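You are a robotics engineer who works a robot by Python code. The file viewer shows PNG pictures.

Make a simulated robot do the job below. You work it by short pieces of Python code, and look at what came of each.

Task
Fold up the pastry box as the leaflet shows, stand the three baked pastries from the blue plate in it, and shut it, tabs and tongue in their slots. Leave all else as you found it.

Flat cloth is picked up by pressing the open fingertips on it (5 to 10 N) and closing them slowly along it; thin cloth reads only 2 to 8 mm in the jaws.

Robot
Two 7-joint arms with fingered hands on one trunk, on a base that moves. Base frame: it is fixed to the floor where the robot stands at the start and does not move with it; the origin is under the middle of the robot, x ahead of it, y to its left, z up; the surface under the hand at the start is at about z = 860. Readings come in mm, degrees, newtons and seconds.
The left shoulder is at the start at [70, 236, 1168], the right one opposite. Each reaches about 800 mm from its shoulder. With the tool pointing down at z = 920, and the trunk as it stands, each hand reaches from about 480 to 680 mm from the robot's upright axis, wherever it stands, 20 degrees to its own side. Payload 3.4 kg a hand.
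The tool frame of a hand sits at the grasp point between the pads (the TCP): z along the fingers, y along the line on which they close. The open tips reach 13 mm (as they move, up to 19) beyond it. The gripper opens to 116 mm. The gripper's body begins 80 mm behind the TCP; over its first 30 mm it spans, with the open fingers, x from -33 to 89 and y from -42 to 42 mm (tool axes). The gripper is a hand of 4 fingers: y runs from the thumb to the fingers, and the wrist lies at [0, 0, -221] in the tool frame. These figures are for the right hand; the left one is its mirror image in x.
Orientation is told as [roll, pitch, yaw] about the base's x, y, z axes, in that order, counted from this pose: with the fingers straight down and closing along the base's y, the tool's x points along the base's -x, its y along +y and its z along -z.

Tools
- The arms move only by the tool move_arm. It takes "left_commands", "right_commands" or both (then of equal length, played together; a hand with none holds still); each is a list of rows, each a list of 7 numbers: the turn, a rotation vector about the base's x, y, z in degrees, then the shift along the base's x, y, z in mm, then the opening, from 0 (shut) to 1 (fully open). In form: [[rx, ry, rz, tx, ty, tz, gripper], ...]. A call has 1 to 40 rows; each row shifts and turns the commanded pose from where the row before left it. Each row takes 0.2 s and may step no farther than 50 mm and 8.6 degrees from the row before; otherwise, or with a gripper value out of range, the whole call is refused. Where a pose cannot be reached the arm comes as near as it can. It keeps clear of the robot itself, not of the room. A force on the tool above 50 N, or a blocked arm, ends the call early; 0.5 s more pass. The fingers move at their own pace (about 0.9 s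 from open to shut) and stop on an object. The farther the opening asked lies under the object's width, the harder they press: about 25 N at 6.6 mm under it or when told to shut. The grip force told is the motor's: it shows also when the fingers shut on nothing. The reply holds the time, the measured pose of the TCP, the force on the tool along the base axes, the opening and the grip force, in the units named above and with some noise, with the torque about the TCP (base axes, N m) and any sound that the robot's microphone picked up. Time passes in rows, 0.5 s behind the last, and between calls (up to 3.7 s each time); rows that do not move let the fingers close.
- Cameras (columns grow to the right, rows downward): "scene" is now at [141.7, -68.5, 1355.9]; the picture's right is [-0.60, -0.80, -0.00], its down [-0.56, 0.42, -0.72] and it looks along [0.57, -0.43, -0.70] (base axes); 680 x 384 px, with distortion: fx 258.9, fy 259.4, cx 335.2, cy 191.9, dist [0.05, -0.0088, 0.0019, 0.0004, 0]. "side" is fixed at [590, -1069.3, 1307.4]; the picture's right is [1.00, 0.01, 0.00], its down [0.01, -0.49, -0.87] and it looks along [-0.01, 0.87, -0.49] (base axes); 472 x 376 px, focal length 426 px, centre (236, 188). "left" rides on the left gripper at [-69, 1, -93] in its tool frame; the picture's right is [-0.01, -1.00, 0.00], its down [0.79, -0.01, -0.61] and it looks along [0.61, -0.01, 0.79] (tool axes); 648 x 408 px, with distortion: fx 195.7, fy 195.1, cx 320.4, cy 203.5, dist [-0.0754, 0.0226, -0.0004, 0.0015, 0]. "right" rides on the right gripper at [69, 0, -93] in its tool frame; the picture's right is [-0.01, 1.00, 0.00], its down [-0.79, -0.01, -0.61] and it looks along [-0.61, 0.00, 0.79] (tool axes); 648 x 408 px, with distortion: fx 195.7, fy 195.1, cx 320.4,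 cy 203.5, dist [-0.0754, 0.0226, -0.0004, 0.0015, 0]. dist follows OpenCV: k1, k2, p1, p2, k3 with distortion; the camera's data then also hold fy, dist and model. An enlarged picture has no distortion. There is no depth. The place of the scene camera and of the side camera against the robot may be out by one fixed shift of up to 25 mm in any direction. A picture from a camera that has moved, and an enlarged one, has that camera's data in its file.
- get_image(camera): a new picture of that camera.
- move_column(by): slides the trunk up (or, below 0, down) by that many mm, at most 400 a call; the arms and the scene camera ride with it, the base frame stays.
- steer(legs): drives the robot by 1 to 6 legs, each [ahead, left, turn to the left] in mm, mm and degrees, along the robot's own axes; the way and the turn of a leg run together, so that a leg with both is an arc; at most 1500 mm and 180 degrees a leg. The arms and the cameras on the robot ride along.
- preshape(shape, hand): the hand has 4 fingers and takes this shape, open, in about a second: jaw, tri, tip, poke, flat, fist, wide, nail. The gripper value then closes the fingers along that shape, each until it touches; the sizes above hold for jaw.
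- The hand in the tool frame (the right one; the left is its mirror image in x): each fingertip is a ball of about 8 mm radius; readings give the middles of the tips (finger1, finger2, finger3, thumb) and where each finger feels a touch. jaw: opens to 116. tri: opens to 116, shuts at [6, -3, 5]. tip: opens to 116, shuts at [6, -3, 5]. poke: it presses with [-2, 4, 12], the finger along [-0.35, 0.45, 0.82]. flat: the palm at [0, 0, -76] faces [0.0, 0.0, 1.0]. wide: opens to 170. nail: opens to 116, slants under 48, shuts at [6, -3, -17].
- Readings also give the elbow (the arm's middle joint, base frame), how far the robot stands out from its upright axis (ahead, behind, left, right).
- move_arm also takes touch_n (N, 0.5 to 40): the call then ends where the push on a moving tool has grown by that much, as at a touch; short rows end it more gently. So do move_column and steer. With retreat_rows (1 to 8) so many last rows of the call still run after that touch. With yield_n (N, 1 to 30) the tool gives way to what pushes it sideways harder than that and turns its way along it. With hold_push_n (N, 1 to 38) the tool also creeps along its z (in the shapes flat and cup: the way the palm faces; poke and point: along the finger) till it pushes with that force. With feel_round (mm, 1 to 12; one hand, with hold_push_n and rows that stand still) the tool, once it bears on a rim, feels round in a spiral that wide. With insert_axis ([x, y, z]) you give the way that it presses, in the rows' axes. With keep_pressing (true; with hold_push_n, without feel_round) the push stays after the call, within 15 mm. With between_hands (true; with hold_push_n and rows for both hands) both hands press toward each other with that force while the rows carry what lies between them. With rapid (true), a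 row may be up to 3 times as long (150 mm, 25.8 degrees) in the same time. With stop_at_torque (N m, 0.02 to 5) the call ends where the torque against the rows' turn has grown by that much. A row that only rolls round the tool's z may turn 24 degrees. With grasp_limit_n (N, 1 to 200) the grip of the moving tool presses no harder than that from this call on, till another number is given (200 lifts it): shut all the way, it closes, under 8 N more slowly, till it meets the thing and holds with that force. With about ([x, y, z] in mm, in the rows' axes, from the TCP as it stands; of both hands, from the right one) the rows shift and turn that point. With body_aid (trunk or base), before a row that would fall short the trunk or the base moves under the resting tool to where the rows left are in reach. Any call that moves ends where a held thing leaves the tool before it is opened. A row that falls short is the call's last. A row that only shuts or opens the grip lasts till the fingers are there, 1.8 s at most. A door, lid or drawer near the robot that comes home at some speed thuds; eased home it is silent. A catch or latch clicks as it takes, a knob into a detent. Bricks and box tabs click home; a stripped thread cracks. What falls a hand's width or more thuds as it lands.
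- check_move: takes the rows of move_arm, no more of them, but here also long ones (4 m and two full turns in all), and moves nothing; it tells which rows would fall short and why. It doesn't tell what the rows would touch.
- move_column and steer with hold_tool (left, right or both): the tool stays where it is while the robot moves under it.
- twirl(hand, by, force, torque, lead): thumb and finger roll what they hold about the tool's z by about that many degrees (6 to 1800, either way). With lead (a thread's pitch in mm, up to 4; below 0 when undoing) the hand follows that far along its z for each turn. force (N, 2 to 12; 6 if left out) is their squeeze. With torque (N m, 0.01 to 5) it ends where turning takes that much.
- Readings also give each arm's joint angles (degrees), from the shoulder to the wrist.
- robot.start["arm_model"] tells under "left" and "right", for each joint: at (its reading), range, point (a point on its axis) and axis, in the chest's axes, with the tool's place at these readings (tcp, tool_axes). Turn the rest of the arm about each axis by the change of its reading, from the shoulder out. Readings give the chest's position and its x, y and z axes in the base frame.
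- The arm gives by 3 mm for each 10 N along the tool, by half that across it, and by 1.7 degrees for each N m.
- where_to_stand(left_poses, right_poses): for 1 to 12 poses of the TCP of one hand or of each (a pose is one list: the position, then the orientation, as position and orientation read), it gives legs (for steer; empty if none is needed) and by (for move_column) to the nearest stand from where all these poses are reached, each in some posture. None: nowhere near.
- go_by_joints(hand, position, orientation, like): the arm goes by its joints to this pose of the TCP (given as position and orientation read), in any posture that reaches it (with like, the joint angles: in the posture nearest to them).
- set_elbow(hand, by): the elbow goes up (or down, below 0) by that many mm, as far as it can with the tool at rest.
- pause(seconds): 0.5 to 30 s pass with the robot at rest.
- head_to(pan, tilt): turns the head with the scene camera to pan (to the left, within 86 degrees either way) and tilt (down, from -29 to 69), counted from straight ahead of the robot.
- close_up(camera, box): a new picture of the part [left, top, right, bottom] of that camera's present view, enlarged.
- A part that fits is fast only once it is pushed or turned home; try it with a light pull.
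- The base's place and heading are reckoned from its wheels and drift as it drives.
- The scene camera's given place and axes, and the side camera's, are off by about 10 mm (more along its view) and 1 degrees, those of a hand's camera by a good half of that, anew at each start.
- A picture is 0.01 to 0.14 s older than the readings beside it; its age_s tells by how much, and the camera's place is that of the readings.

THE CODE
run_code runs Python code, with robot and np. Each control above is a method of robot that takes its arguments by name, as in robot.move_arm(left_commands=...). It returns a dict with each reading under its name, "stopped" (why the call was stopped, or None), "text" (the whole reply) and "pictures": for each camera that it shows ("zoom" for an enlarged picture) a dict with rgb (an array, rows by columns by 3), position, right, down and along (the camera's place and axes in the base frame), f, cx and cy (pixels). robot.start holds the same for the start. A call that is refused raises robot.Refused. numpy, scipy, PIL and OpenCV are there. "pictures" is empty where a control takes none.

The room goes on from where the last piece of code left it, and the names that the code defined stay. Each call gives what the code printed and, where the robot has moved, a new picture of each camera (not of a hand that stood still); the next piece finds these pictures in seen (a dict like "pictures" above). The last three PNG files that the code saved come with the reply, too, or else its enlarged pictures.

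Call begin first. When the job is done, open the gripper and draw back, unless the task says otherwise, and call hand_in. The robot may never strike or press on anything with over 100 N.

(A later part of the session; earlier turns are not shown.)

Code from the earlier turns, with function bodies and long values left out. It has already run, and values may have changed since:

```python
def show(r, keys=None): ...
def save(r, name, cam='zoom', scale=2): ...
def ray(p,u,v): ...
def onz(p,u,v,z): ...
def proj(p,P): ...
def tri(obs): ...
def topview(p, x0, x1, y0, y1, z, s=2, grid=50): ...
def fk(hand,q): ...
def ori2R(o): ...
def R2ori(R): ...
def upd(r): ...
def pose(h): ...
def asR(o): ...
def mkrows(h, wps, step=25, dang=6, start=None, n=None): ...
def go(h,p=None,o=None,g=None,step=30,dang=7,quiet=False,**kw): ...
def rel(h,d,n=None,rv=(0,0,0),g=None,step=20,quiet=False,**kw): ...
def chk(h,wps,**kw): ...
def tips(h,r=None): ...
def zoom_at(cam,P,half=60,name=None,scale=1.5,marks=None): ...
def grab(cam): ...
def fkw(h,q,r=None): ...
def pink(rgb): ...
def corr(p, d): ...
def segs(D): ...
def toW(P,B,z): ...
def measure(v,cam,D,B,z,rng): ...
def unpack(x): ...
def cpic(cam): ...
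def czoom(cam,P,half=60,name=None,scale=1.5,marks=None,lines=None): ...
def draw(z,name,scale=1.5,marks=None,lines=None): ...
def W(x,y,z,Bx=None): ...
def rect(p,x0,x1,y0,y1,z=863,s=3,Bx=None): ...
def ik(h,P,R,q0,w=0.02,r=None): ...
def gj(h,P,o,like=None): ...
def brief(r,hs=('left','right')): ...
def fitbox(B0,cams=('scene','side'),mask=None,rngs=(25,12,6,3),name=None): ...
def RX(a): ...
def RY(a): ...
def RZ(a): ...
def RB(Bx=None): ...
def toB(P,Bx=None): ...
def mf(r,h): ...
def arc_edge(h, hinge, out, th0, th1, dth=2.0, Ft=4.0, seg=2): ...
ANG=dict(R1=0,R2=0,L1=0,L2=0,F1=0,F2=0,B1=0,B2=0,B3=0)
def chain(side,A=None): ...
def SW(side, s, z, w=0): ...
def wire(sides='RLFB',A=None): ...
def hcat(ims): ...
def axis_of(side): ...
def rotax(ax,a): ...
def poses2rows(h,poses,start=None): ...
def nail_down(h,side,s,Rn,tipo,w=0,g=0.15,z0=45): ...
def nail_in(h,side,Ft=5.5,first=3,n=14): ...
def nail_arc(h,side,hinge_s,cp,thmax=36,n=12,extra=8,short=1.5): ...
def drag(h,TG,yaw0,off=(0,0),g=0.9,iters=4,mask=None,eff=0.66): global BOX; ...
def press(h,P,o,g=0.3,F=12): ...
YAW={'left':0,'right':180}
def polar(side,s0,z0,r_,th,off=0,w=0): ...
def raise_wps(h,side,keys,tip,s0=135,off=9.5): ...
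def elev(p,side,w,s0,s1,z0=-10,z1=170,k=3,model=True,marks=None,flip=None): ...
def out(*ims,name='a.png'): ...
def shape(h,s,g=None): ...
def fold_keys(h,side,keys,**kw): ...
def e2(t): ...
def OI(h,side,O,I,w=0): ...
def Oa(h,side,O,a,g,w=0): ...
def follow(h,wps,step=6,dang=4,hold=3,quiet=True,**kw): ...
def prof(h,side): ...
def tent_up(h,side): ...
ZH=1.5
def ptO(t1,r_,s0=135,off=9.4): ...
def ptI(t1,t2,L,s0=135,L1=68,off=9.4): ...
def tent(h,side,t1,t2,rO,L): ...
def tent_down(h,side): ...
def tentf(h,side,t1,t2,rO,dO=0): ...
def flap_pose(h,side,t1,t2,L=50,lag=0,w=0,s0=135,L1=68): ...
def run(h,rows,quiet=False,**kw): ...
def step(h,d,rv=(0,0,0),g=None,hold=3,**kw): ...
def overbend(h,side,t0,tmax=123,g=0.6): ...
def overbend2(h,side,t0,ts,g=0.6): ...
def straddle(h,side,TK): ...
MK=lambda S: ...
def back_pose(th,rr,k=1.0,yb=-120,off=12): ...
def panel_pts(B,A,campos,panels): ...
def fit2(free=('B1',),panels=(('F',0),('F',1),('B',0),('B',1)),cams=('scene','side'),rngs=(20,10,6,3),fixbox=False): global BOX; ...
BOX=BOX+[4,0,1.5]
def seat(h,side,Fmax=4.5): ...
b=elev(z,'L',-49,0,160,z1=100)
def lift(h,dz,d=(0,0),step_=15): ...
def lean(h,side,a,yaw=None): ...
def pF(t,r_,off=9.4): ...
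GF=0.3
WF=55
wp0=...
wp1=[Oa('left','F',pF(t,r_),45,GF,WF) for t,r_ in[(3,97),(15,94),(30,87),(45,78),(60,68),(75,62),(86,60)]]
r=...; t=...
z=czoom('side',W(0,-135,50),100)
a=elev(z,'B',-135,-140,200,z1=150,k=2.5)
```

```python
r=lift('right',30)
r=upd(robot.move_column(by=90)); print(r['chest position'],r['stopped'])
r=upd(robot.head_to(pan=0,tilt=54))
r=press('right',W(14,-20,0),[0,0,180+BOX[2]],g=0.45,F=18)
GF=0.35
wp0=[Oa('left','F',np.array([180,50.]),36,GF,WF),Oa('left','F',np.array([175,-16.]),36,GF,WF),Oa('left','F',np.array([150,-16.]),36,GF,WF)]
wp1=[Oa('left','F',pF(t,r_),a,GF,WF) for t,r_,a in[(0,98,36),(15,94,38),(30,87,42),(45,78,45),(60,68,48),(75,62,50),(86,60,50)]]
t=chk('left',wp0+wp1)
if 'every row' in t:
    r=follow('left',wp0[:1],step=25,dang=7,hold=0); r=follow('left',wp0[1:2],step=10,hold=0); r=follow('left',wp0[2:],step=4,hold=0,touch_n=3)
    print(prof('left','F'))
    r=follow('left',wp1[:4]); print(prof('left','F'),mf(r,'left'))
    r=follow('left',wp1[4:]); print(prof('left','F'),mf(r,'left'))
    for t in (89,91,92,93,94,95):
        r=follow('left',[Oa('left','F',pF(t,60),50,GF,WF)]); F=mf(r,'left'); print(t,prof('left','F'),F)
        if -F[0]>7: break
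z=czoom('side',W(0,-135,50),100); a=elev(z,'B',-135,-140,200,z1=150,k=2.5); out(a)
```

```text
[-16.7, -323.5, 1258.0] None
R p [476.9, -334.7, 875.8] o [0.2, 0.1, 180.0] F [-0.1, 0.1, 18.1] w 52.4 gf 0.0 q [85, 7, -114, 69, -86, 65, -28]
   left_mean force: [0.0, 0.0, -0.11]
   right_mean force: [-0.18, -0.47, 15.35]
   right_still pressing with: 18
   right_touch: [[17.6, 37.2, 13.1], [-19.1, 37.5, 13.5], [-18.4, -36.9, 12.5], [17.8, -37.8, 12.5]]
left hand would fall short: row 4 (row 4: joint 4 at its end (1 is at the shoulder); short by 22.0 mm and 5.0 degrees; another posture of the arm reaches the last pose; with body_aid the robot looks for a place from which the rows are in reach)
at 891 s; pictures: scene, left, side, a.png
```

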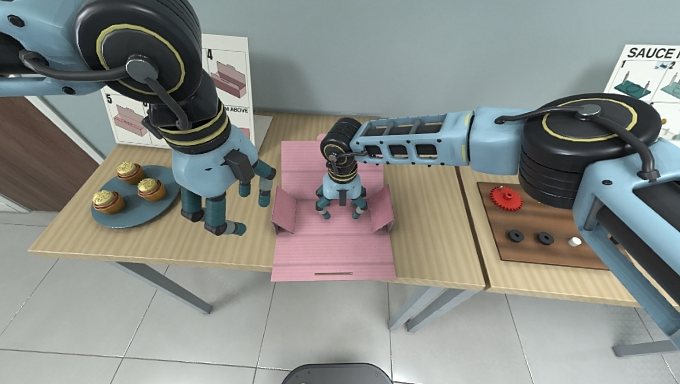

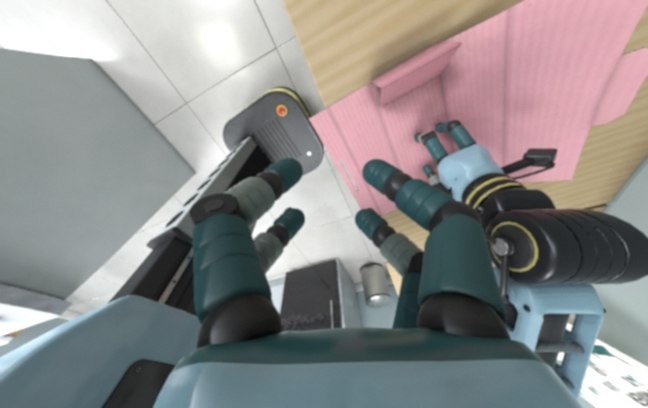

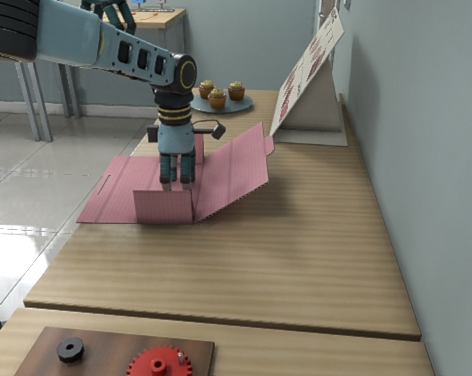

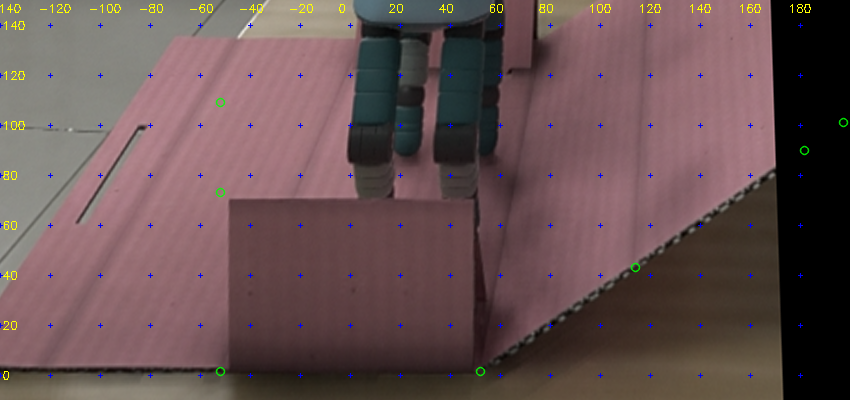

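```python
r=go('left',W(-150,55,70),[0,0,90],quiet=True)
t=chk('left',wp0+wp1)
if 'every row' in t:
    r=follow('left',wp0[:1],step=25,dang=7,hold=0); r=follow('left',wp0[1:2],step=10,hold=0); r=follow('left',wp0[2:],step=4,hold=0,touch_n=3)
    print(prof('left','F'))
    r=follow('left',wp1[:4]); print(prof('left','F'),mf(r,'left'))
    r=follow('left',wp1[4:]); print(prof('left','F'),mf(r,'left'))
    for t in (89,91,92,93,94,95):
        r=follow('left',[Oa('left','F',pF(t,60),50,GF,WF)]); F=mf(r,'left'); print(t,prof('left','F'),F)
        if -F[0]>7: break
z=czoom('side',W(0,-135,50),100); a=elev(z,'B',-135,-140,200,z1=150,k=2.5); out(a)
```

```text
every row is in reach
[[150.6, -16.2], [104.3, 15.7]]
[[113.7, 50.3], [73.1, 88.7]] [-3.2  -0.07 -0.86]
[[66.7, 62.2], [29.5, 104.4]] [-2.96 -0.18  0.87]
89 [[61.0, 61.8], [25.1, 104.2]] [-3.09 -0.16  1.19]
91 [[60.2, 60.3], [23.3, 102.2]] [-2.6  -0.2   1.24]
92 [[60.5, 59.9], [23.4, 103.5]] [-2.44 -0.36  0.56]
93 [[56.6, 62.3], [20.4, 104.7]] [-2.25  0.29 -1.  ]
94 [[57.5, 62.7], [20.1, 104.8]] [-2.03 -0.26 -0.95]
95 [[56.3, 61.8], [19.9, 104.3]] [-2.58 -1.08  0.68]
at 913 s; pictures: scene, left, side, a.png
```

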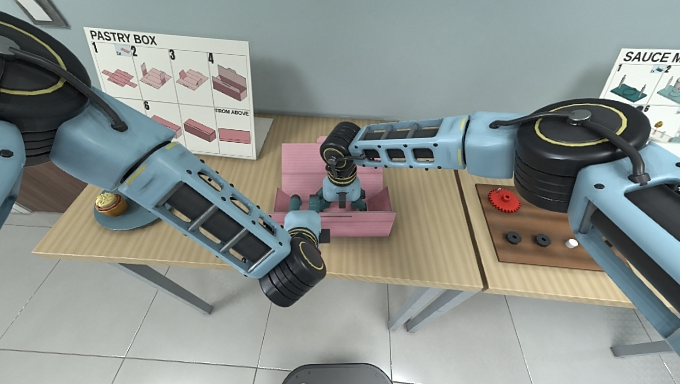

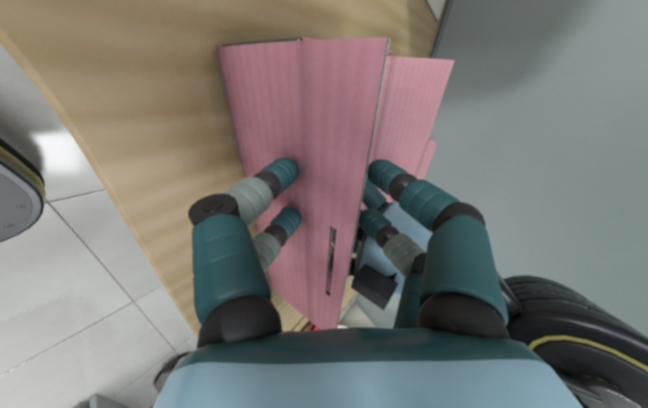

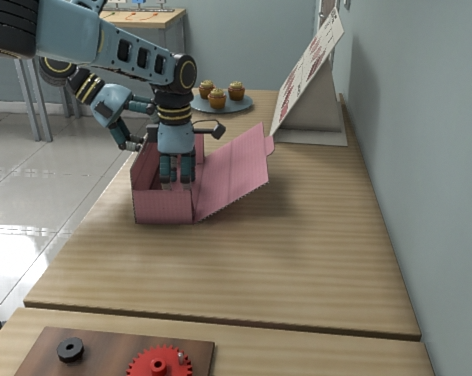

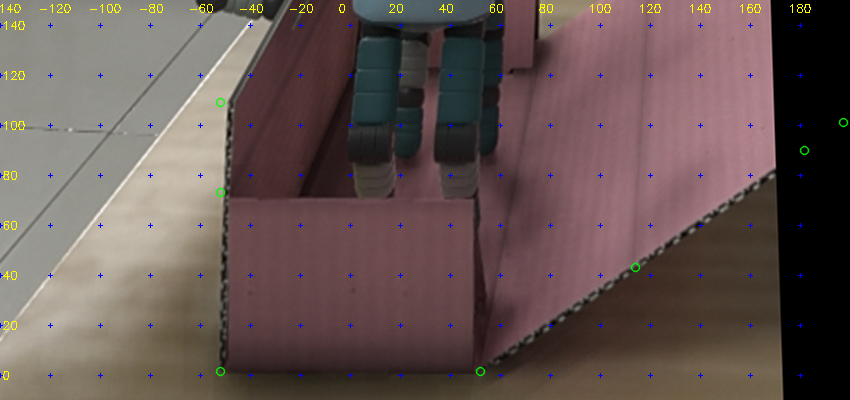

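```python
r=follow('left',[Oa('left','F',pF(t,r_),50,GF,WF) for t,r_ in[(80,62),(65,68),(52,78)]],hold=0)
p,R=pose('left'); r=go('left',p-R[:,2]*45,R,step=10,quiet=True)
r=go('left',W(-100,170,190),[0,0,90],quiet=True)
r=lift('right',150)
r=go('right',W(20,-260,190),lean('right','R',30),0.3,quiet=True)
ANG['F1']=60
Vs=fit2(free=('B1','F1'))
out(draw(Vs[0]['pic'],None,1.2,lines=wire('FB')),draw(Vs[1]['pic'],None,1.2,lines=wire('FB')))
Ub=lean('right','R',66); tipb=np.array([0,25.5,4.5])
def back_pose(th,rr,yb=-105,off=9.5):
    ax,o=axis_of('B'); R=rotax(ax,th)@Ub
    return polar('B',52,ZH,rr,th,off,yb)-R@tipb,R,0.3
t=chk('right',[back_pose(34,108,-200),back_pose(34,108,-105,18)]+[back_pose(th,108) for th in(50,70,94)])
```

```text
box [ 462.3 -313.7    0.1] {'B1': 33.5, 'F1': 66.8} n 123 med 0.27
right hand would fall short: row 18 (row 18: joint 7 at its end (1 is at the shoulder); short by 14.0 mm and 8.0 degrees; another posture of the arm reaches the last pose; with body_aid the robot looks for a place from which the rows are in reach)
at 924 s; pictures: scene, right, left, side, a.png
```

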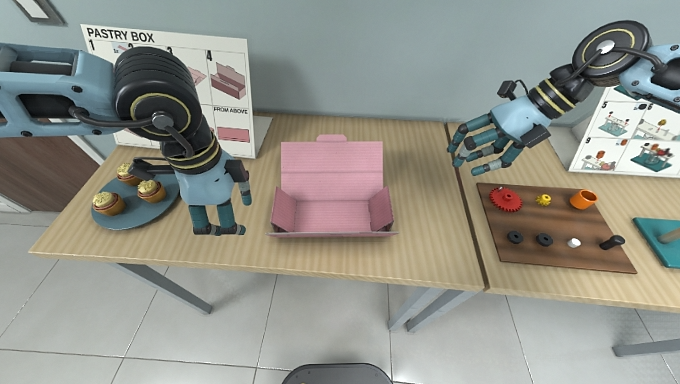

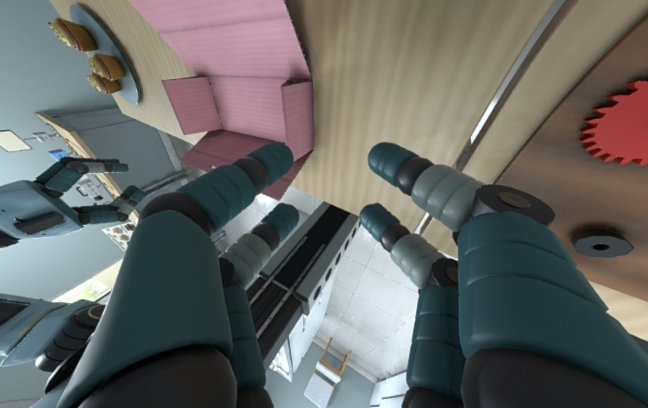

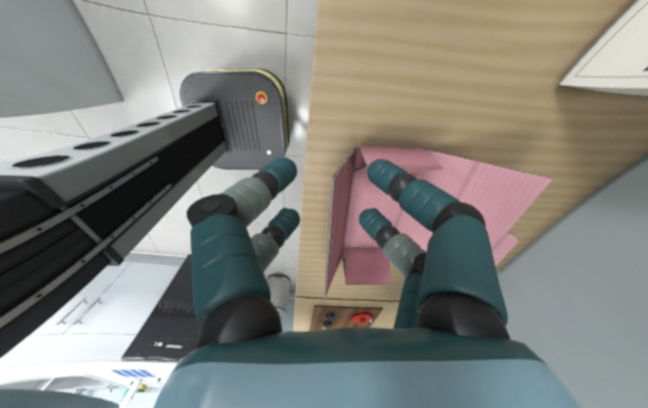

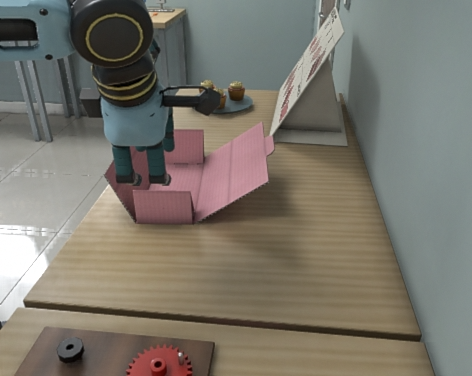

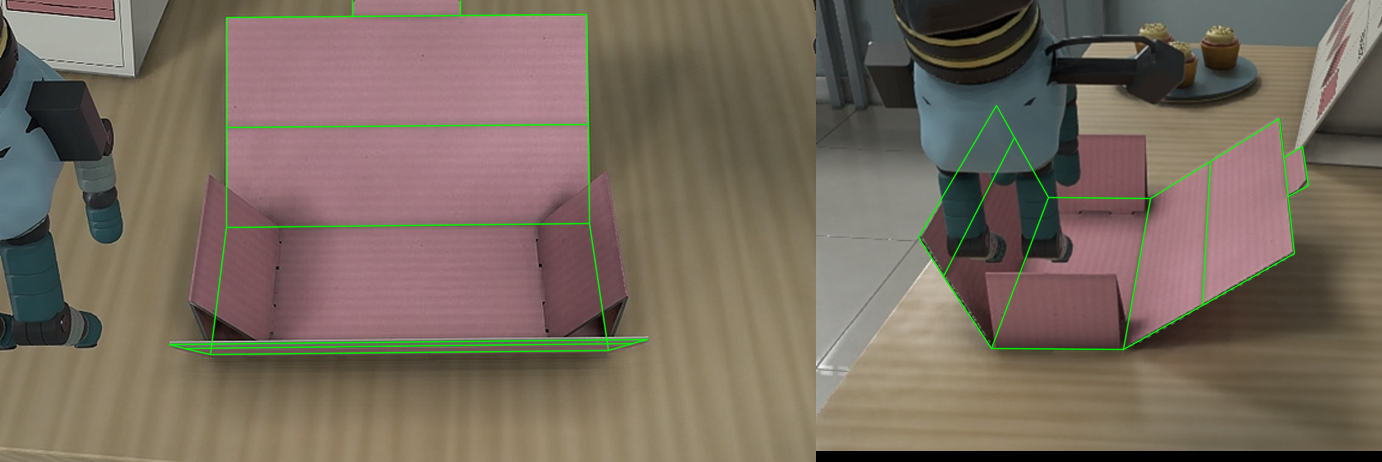

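```python
tipb=np.array([-19,25.5,4.5])
def back_pose(th,rr,yb=-105,off=9.5):
    ax,o=axis_of('B'); R=rotax(ax,30+(th-34)*0.62)@Ub
    return polar('B',52,ZH,rr,th,off,yb)-R@tipb,R,0.3
t=chk('right',[back_pose(34,95,-200,18),back_pose(34,95,-105,18)]+[back_pose(th,95) for th in(50,70,97)])
if 'every row' in t:
    r=go('left',W(-10,12,170),[0,0,90+BOX[2]],0.3,quiet=True)
    r=press('left',W(-10,12,0),[0,0,90+BOX[2]],g=0.3,F=18)
    r=follow('right',[back_pose(34,95,-200,18)],step=25,dang=7,hold=0)
    r=follow('right',[back_pose(34,95,-105,18)],step=8,hold=2); print(toB(tips('right')).round(1).tolist(),mf(r,'right'))
    for ths in([36,45,55],[65,75,85],[90],[93],[95],[97],[99]):
        r=follow('right',[back_pose(th,95) for th in ths]); F=mf(r,'right'); print(ths[-1],toB(tips('right'))[1].round(1),F,r.get('right_touch'))
        if np.linalg.norm(F)>4.5 and ths[-1]>=90: break
ANG['B1']=91
out(draw(czoom('scene',W(0,0,60),110),None,1.3,lines=wire('FB')),draw(cpic('right'),None,1.0))
```

```text
right hand would fall short: row 6 (row 6: the arm is stretched; short by 7.0 mm and 2.0 degrees; another posture of the arm reaches the last pose; with body_aid the robot looks for a place from which the rows are in reach)
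at 924 s; pictures: scene, side, a.png
```

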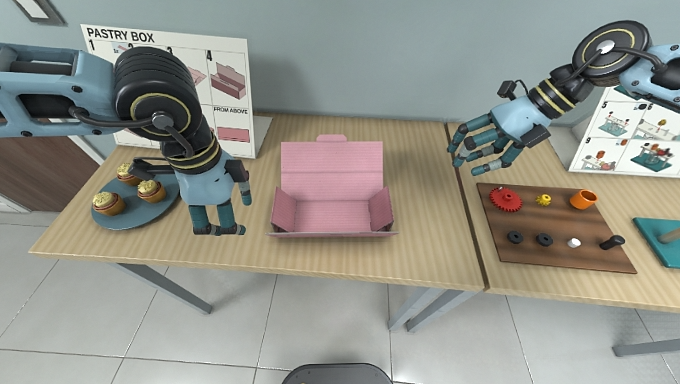

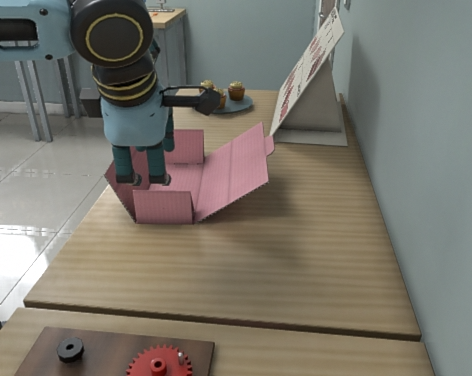

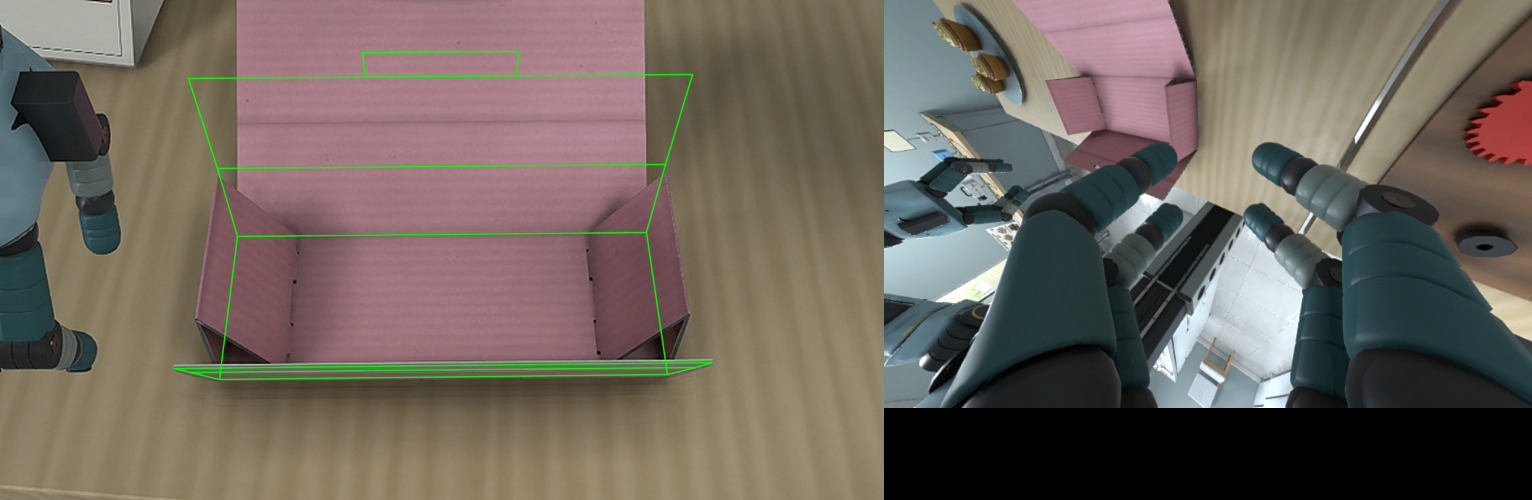

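```python
ANG['B1']=33.5
r=upd(robot.steer(legs=[[60,0,0]])); print(r['robot x, y, heading'],r['stopped'])
r=upd(robot.head_to(pan=0,tilt=57))
r=go('left',W(-100,190,190),quiet=True)
r=go('right',W(20,-260,170),quiet=True)
Vs=fit2(free=('B1','F1'),cams=('scene',),rngs=(8,5,3))
t=chk('right',[back_pose(34,95,-185,18),back_pose(34,95,-105,18)]+[back_pose(th,95) for th in(50,70,97)])
if 'every row' in t:
    r=go('left',W(-10,12,170),[0,0,90+BOX[2]],0.3,quiet=True)
    r=press('left',W(-10,12,0),[0,0,90+BOX[2]],g=0.3,F=18)
    r=follow('right',[back_pose(34,95,-185,18)],step=25,dang=7,hold=0)
    r=follow('right',[back_pose(34,95,-105,18)],step=8,hold=2); print(toB(tips('right')).round(1).tolist(),mf(r,'right'))
    for ths in([36,45,55],[65,75,85],[90],[93],[95],[97],[99]):
        r=follow('right',[back_pose(th,95) for th in ths]); F=mf(r,'right'); print(ths[-1],toB(tips('right'))[1].round(1),F,r.get('right_touch'))
        if np.linalg.norm(F)>3.8 and ths[-1]>=90: break
    ANG['B1']=91
out(draw(czoom('scene',W(0,0,60),110),None,1.3,lines=wire('FB')),draw(cpic('right'),None,1.0))
```

```text
[38.6, -324.1, -0.3] None
box [ 461.2 -314.3    0.1] {'B1': 34.3, 'F1': 67.5} n 39 med 0.16
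every row is in reach
L p [450.6, -303.4, 876.2] o [-0.2, 0.1, 90.0] F [-0.5, 2.4, 21.5] w 34.2 gf 0.0 q [94, 12, -124, 95, -88, 56, 81]
   left_mean force: [-0.3, 1.91, 16.26]
   left_still pressing with: 18
   left_touch: [[-17.9, 27.2, 13.7], [18.5, 26.5, 14.0], [18.0, -28.3, 14.3], [-19.8, -27.9, 14.0]]
   right_mean force: [0.09, -0.11, 0.02]
[[175.5, -105.0, 59.0], [142.3, -104.3, 40.4], [118.4, -83.8, 79.7], [151.3, -84.1, 99.2]] [ 0.01  0.11 -0.08]
55 [ 113.4 -103.9   72.5] [ 1.17 -0.66 -1.1 ] [None, [-20.0, 27.8, -18.4], None, None]
85 [  68.9 -105.6   94.2] [ 1.58 -0.32 -0.82] [None, [-22.3, 27.4, -17.0], None, None]
90 [  63.1 -104.7   98.3] [ 1.97 -0.43 -0.47] [None, [-22.2, 28.9, -18.5], None, None]
93 [  57.5 -105.4   95.3] [3.7  0.09 2.8 ] [None, [-21.9, 29.7, -17.5], None, None]
at 953 s; pictures: scene, right, left, side, a.png
```

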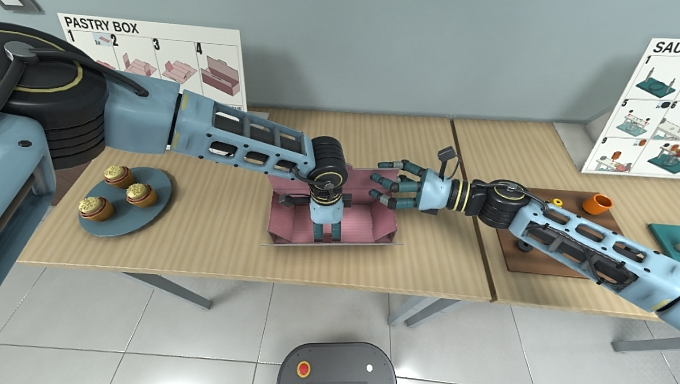

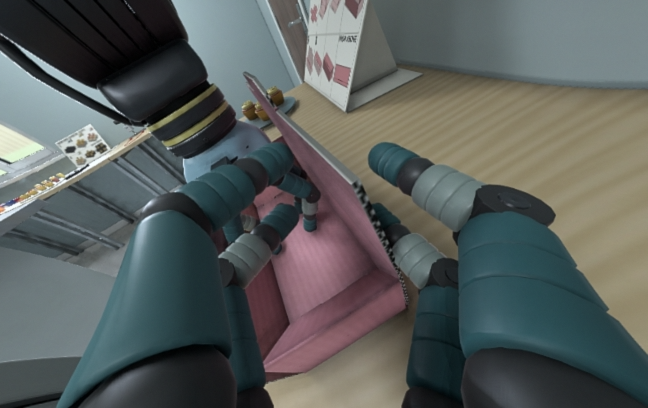

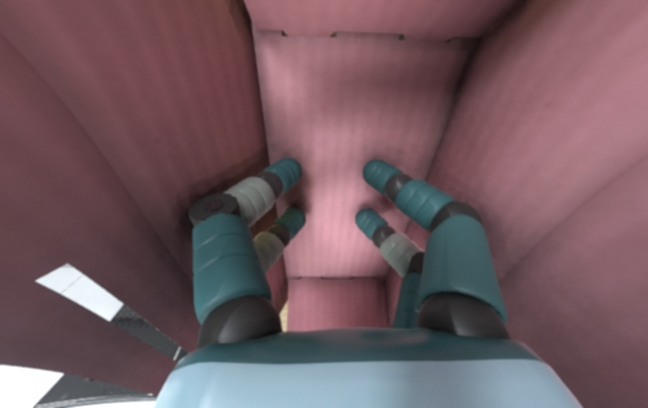

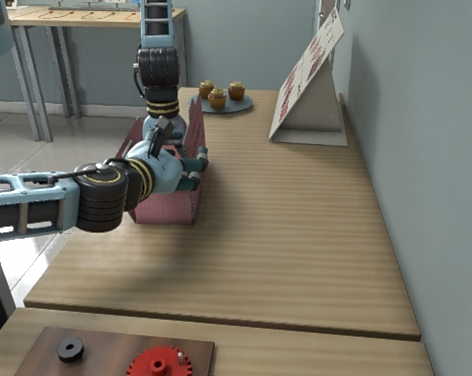

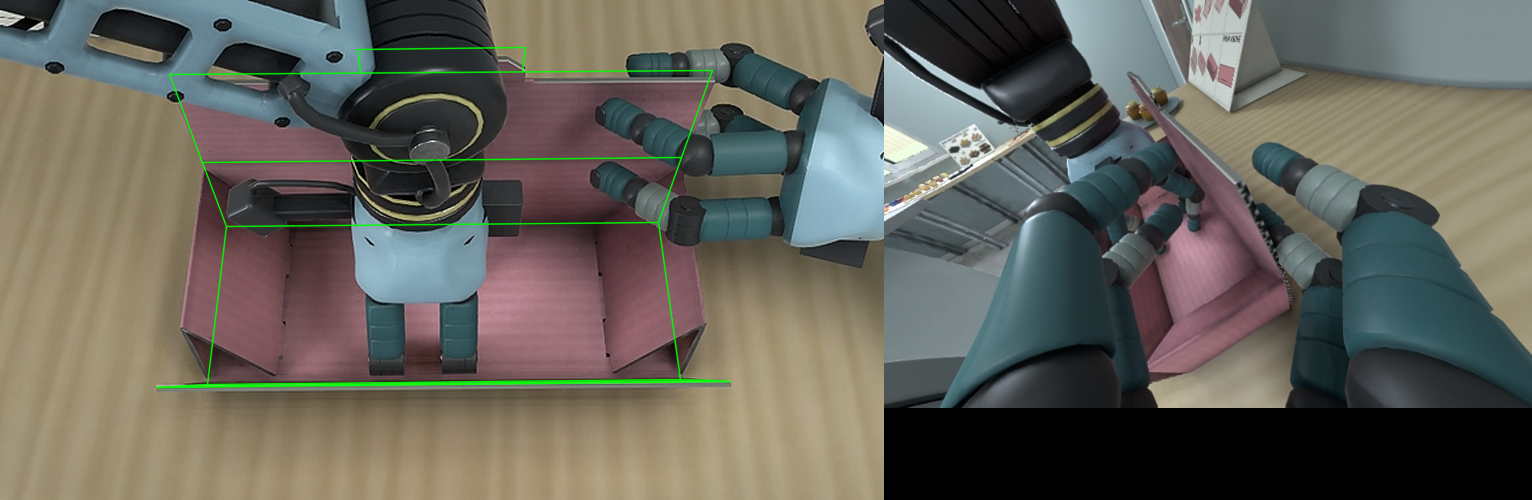

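```python
r=follow('right',[back_pose(th,95) for th in (85,72,58)],hold=0)
r=follow('right',[back_pose(58,95,-185,14)],step=10,hold=0)
r=go('right',W(0,-260,210),lean('right','R',25),quiet=True)
r=lift('left',170)
r=go('left',W(-40,220,200),quiet=True)
ANG['B1']=67
Vs=fit2(free=('B1','B2','F1'),cams=('scene',),rngs=(12,6,3))
bs=BOX.copy(); Vs2=fit2(free=('B1','B2','F1'),cams=('side',),rngs=(12,6,3)); Vs=fit2(free=('B1','B2','F1'),rngs=(6,3))
def tongue_pose(h,tl,t3,L=13,lead=12,w=-8,yaw=90):
    c=np.array([52,ZH])+157*e2(tl)+L*e2(tl+t3); R=lean(h,'B',90-(tl+t3+lead),yaw)
    return SW('B',c[0],c[1],w)-R@np.array([0,0,4.5]),R
TKS=[(67,0),(66,15),(62,32),(57,50),(51,68),(45,85),(40,100),(36,112)]
wps=[(W(0,-100,260),RB()@ori2R([0,0,120])),tongue_pose('right',67,0,60,18)]+[tongue_pose('right',*k) for k in TKS]
t=chk('right',wps)
out(draw(Vs[0]['pic'],None,1.2,lines=wire('FB')),draw(Vs[1]['pic'],None,1.2,lines=wire('FB')))
```

```text
box [ 461.6 -314.7   -0.1] {'B1': 62.9, 'B2': -0.3, 'F1': 67.3} n 48 med 0.06
box [ 463.  -313.8   -0.1] {'B1': 61.6, 'B2': 2.3, 'F1': 67.1} n 63 med 0.22
box [ 461.6 -314.4   -0.1] {'B1': 60.7, 'B2': 3.2, 'F1': 67.3} n 109 med 0.37
every row is in reach
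at 966 s; pictures: scene, right, left, side, a.png
```

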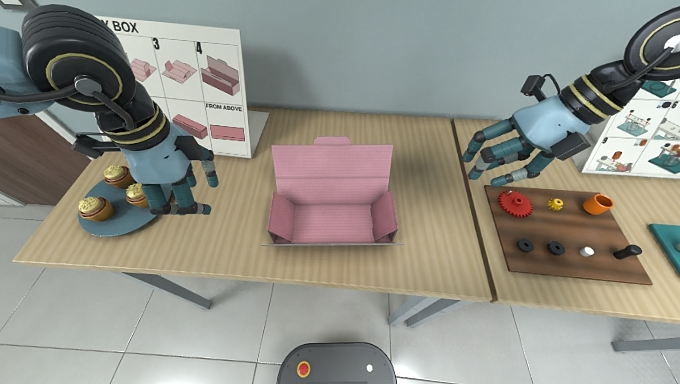

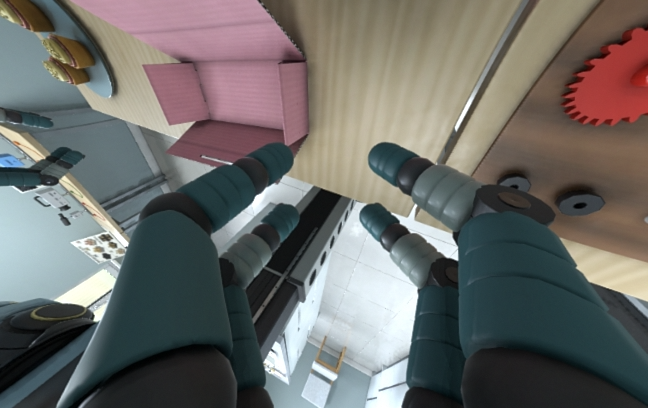

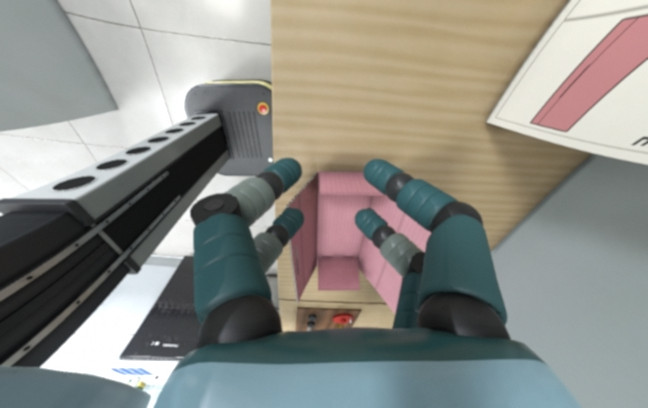

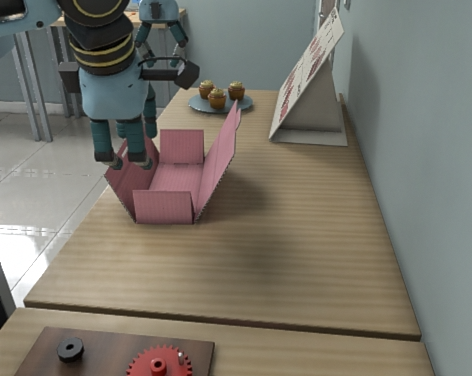

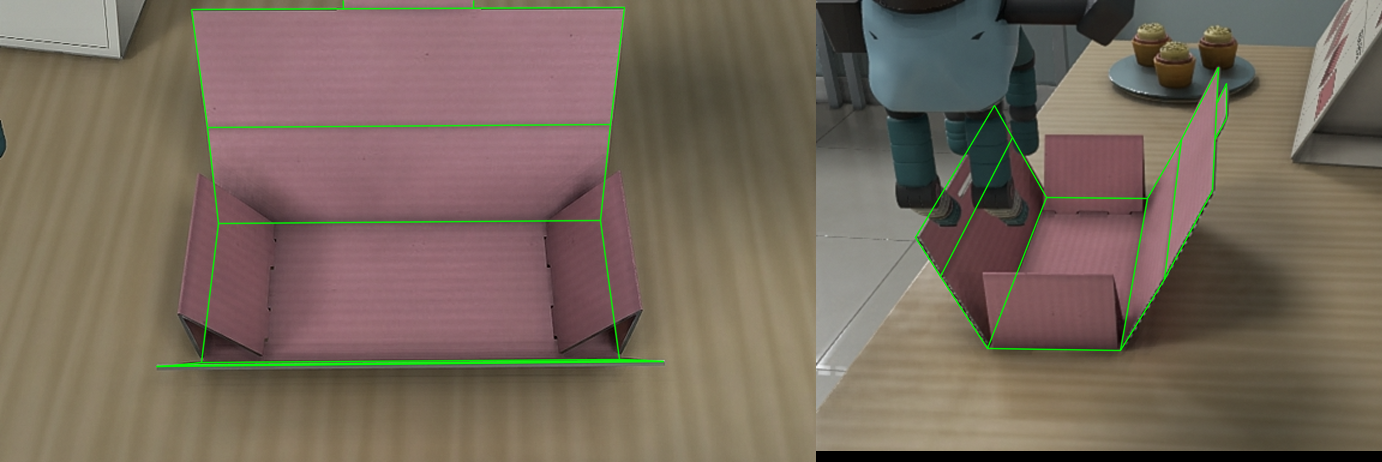

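```python
ANG['B1'],ANG['B2']=62.5,0.5
r=go('left',[420,-60,1060],[0,0,0],1.0,quiet=True)
r=upd(robot.head_to(pan=45,tilt=42))
PC=np.array([535,178,890.])
zs=czoom('side',PC,42); zc=czoom('scene',PC,60)
r=go('left',[520,110,1010],[0,0,-90],quiet=True); r=upd(robot.pause(seconds=.5)); brief(r,['left'])
zl=cpic('left')
out(draw(zs,None,1.5),draw(zc,None,1.45))
```

```text
L p [520.9, 108.2, 1009.3] o [0.3, -0.4, -90.2] F [0.0, -0.5, -0.3] w 116.1 gf 0.1 q [109, 70, -119, 88, -83, 79, -165]
   left_mean force: [0.18, 0.23, 0.05]
   right_mean force: [-0.15, 0.09, 0.39]
at 975 s; pictures: scene, left, side, a.png
```

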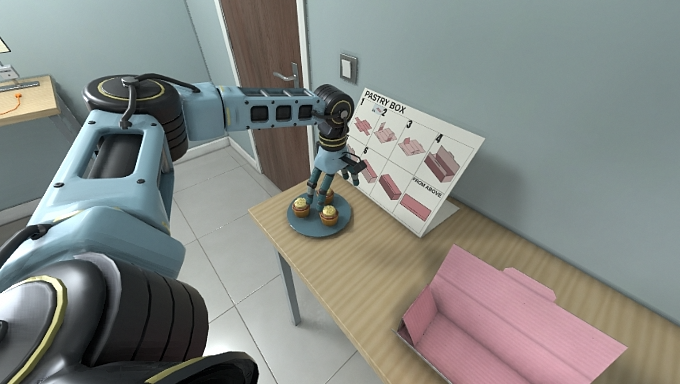

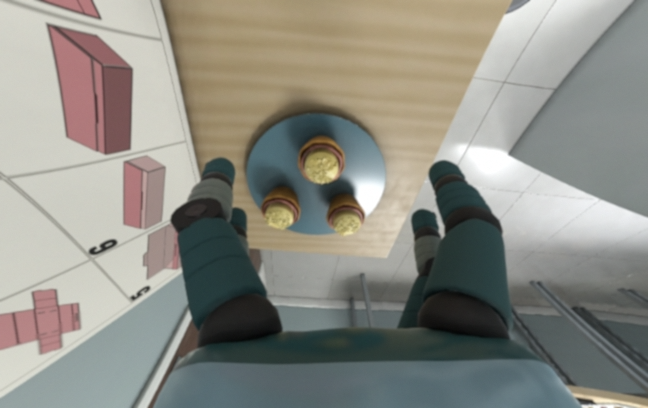

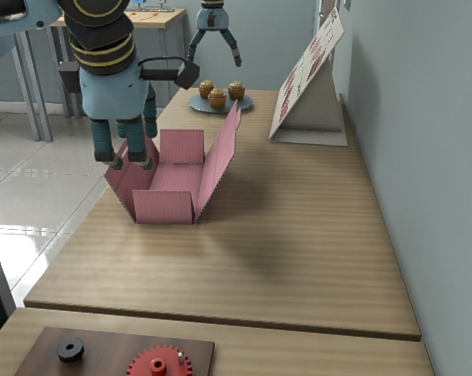

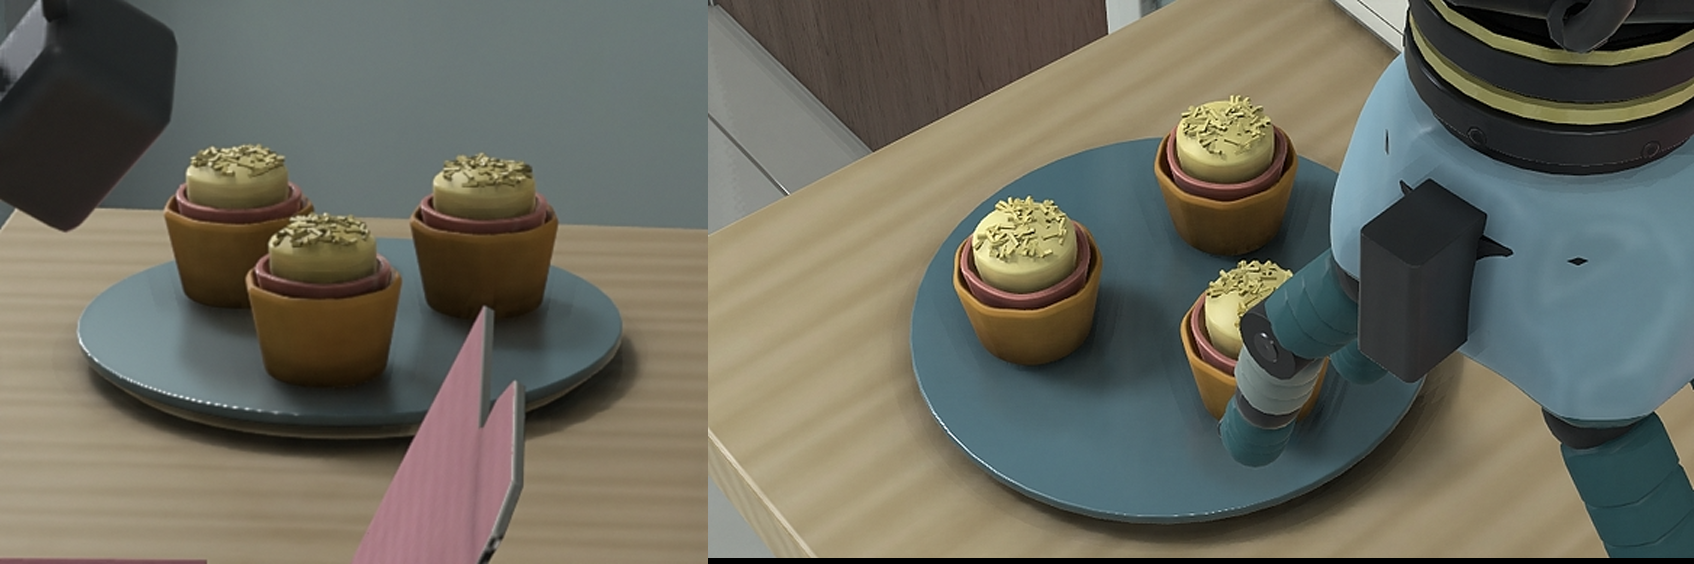

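```python
def s_(u,v): return (zs,(u+.5)/1.5-.5,(v+.5)/1.5-.5)
def c_(u,v): return (zc,(u-708+.5)/1.45-.5,(v+.5)/1.45-.5)
PA,e=tri([s_(484.5,217),c_(1227,163),(zl,280.5,208)]); print('A',PA.round(1),np.round(e,1))
PCc,e=tri([s_(239.5,208),c_(1028.5,267),(zl,346,212)]); print('C',PCc.round(1),np.round(e,1))
PB,e=tri([s_(324,275.5),(zl,322,159)]); print('B',PB.round(1),np.round(e,1))
def ony(o,y): 
    a,d=ray(*o); return a+d*(y-a[1])/d[1]
for nm,uv in dict(rimL=(411,216),rimR=(558,218),baseL=(424,297),baseR=(546,299),top=(485,166),creamL=(433,180),creamR=(536,182)).items(): print(nm,ony(s_(*uv),PA[1]).round(1))
z2=czoom('left',PC+[0,0,10],85)
def circ(c,r_,z): t=np.linspace(0,2*np.pi,33); return np.stack([c[0]+r_*np.cos(t),c[1]+r_*np.sin(t),np.full(33,z)],1)
out(draw(z2,None,1.3,lines=[circ(p,27,p[2]) for p in(PA,PB,PCc)]))
```

```text
A [580.2 205.2 903.4] [2.7 3.6 4. ]
C [489.9 214.4 902.9] [3.5 4.7 6. ]
B [527.  125.3 909.7] [0.6 0.6]
rimL [554.9 205.2 906.1]
rimR [608.1 205.2 905.7]
baseL [559.4 205.2 875.9]
baseR [604.1 205.2 875.4]
top [581.6 205.2 924.6]
creamL [562.9 205.2 919.4]
creamR [600.  205.2 918.9]
at 975 s; pictures: a.png
```

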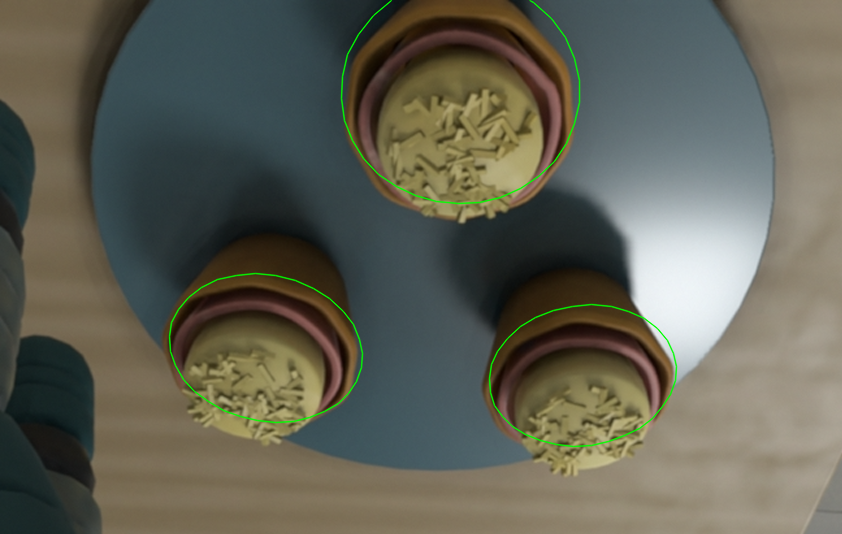

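```python
PAS={'A':np.array([581.,206.]),'B':np.array([527.5,128.]),'C':np.array([490.5,215.])}
r=go('left',[430,-60,1060],[0,0,0],0.3,quiet=True)
r=upd(robot.head_to(pan=0,tilt=55))
Rl=lean('left','L',20,90); tipl=np.array([-19,0,4.5])
print('lower pair',(Rl@tipl).round(1))
r=go('left',W(0,70,170)-Rl@tipl,Rl,0.3,quiet=True)
r=go('left',W(0,76,60)-Rl@tipl,Rl,quiet=True)
r=go('left',W(0,76,18)-Rl@tipl,Rl,step=6,quiet=True)
def push_down(h,F,n=14,first=3,d=(0,0,-1)):
    for i in range(n):
        r=step(h,np.array(d)*(first if i==0 else 1.2),hold=2)
        if mf(r,h)[2]>F: break
    print(h,'press',mf(r,h),toB(tips(h)).round(0).tolist()); return r
r=push_down('left',14)
r=go('right',W(0,-120,270),RB()@ori2R([0,0,120]),0.3,quiet=True)
P,R=tongue_pose('right',63,0,55,22); r=go('right',P,R,0.25,quiet=True)
P,R=tongue_pose('right',63,0,30,22); r=go('right',P,R,0.25,step=8)
zr=czoom('right',polar('B',52,ZH,165,63,0,-25),90)
out(elev(czoom('side',W(125,-27,155),45),'B',-27,70,180,z0=110,z1=220,k=4.5,marks=tips('right')),draw(zr,None,1.2,lines=wire('B')))
```

```text
lower pair [  0.   16.3 -10.7]
left press [ 0.58 -0.49 14.15] [[-26.0, 77.0, 12.0], [-26.0, 42.0, 25.0], [24.0, 42.0, 27.0], [26.0, 77.0, 13.0]]
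R p [598.0, -321.9, 1032.5] o [4.7, -0.5, 90.2] F [0.5, -0.4, 0.1] w 29.9 gf 0.0 q [87, -2, -85, 44, -93, 94, 46]
   left_touch: [[-23.4, 26.8, 14.3], -, -, [-23.9, -28.2, 13.5]]
at 998 s; pictures: scene, right, left, side, a.png
```

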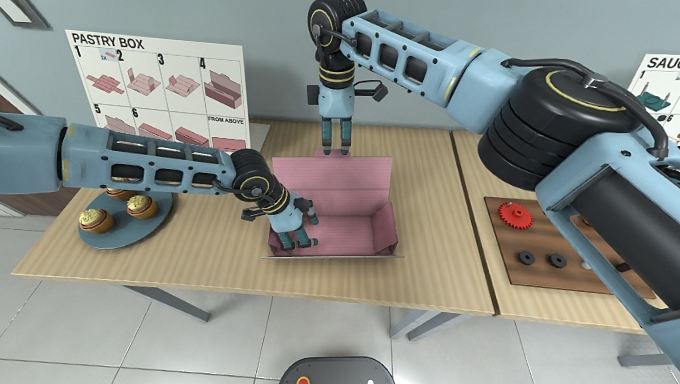

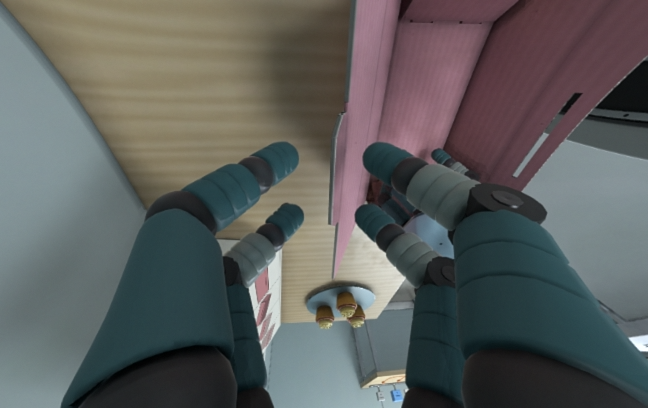

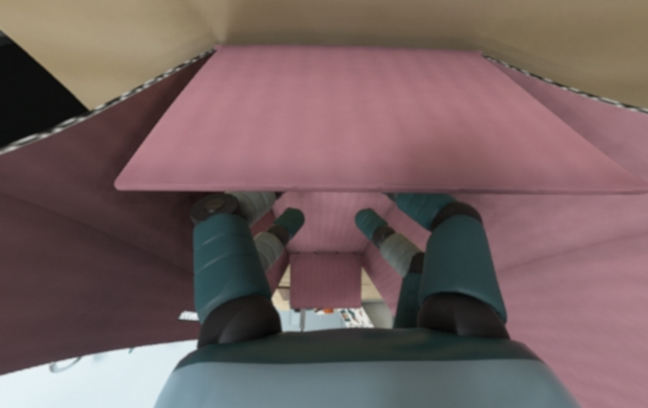

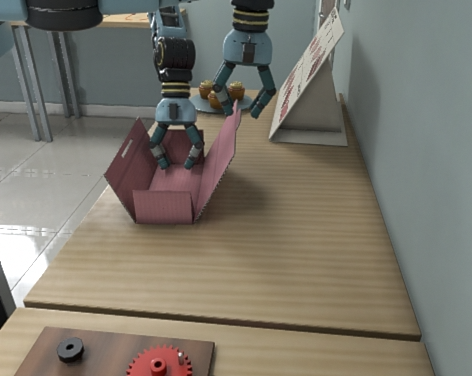

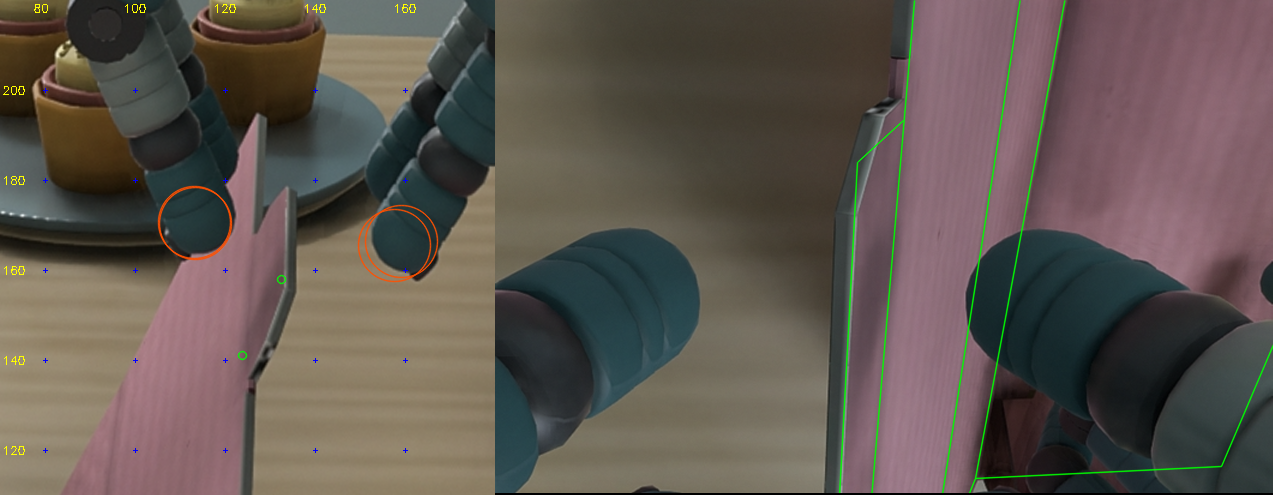

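```python
P,R=tongue_pose('right',62.7,0,12.3,20); r=go('right',P,R,0.25,step=5,quiet=True)
r=run('right',[[0,0,0,0,0,0,0.0]]*7,grasp_limit_n=14)
corrv=np.zeros(3)
def tongue_steps(keys):
    global corrv
    for tl,t3,L,ld in keys:
        P,R=tongue_pose('right',tl,t3,L,ld)
        r=follow('right',[(P+corrv,R,0.0)],step=5,dang=3.5); F=mf(r,'right')
        rad=RB()@np.array([np.cos(np.radians(tl)),0,np.sin(np.radians(tl))]); Fr=F@rad
        print((tl,t3),'F',F,'Fr',round(Fr,1),'T',r['right_ft_torque'],'w',r['right_grip_width'],'Lz',mf(r,'left')[2],r.get('right_touch'))
        corrv=corrv+rad*np.clip((Fr-2.0)*0.2,-1.5,1.5)
        if r['stopped'] or 'short' in r['text'] or np.linalg.norm(F)>14: print('halt'); break
    ANG['B1'],ANG['B2'],ANG['B3']=tl,0,t3
tongue_steps([(63,10,12.3,18),(62,22,12.3,16),(60,35,12.3,15),(57,48,12.3,14)])
pin=toB(tips('right')).mean(0)
out(elev(czoom('side',W(pin[0],-27,pin[2]),45),'B',-40,70,190,z0=90,z1=200,k=4.5),draw(czoom('right',tips('right')[[0,3]].mean(0),90),None,1.2))
```

```text
R p [592.0, -323.2, 1016.2] o [7.1, 0.4, 89.8] F [-1.5, 0.4, 0.0] w 0.8 gf 14.4 q [85, -4, -85, 40, -92, 95, 45]
   left_mean force: [0.79, -1.63, 15.22]
   left_touch: [[-22.8, 28.8, 13.6], -, -, [-22.9, -28.0, 13.0]]
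   right_mean force: [-0.35, -0.09, 0.08]
   right_touch: [[18.7, 4.0, 5.0], [-18.8, 4.3, 4.9], [-19.4, 0.7, 2.4], [18.4, 1.4, 3.0]]
(63, 10) F [-0.46  0.01  0.05] Fr -0.2 T [-0.02, 0.06, 0.04] w 0.8 Lz 14.98 [[19.2, 3.4, 4.6], [-19.5, 4.2, 4.9], [-19.2, 0.0, 1.6], [19.2, 0.9, 3.3]]
(62, 22) F [0.16 2.07 1.43] Fr 1.3 T [-0.08, 0.02, 0.0] w 0.9 Lz 14.44 [[18.7, 3.9, 4.8], [-18.6, 4.0, 5.0], [-18.7, 0.5, 2.4], [18.5, -0.4, 3.1]]
(60, 35) F [ 0.33 -0.02  1.12] Fr 1.1 T [-0.08, 0.02, 0.04] w 0.6 Lz 15.16 [[19.2, 3.7, 5.2], [-18.3, 4.5, 4.6], [-19.2, -0.4, 2.0], [19.1, 0.2, 3.0]]
(57, 48) F [ 1.37 -3.86  2.86] Fr 3.1 T [-0.04, 0.03, 0.01] w 0.5 Lz 15.25 [[19.0, 2.6, 4.8], [-18.7, 3.5, 4.9], [-18.7, -0.2, 2.8], [19.6, -0.4, 3.0]]
at 1007 s; pictures: scene, right, side, a.png
```

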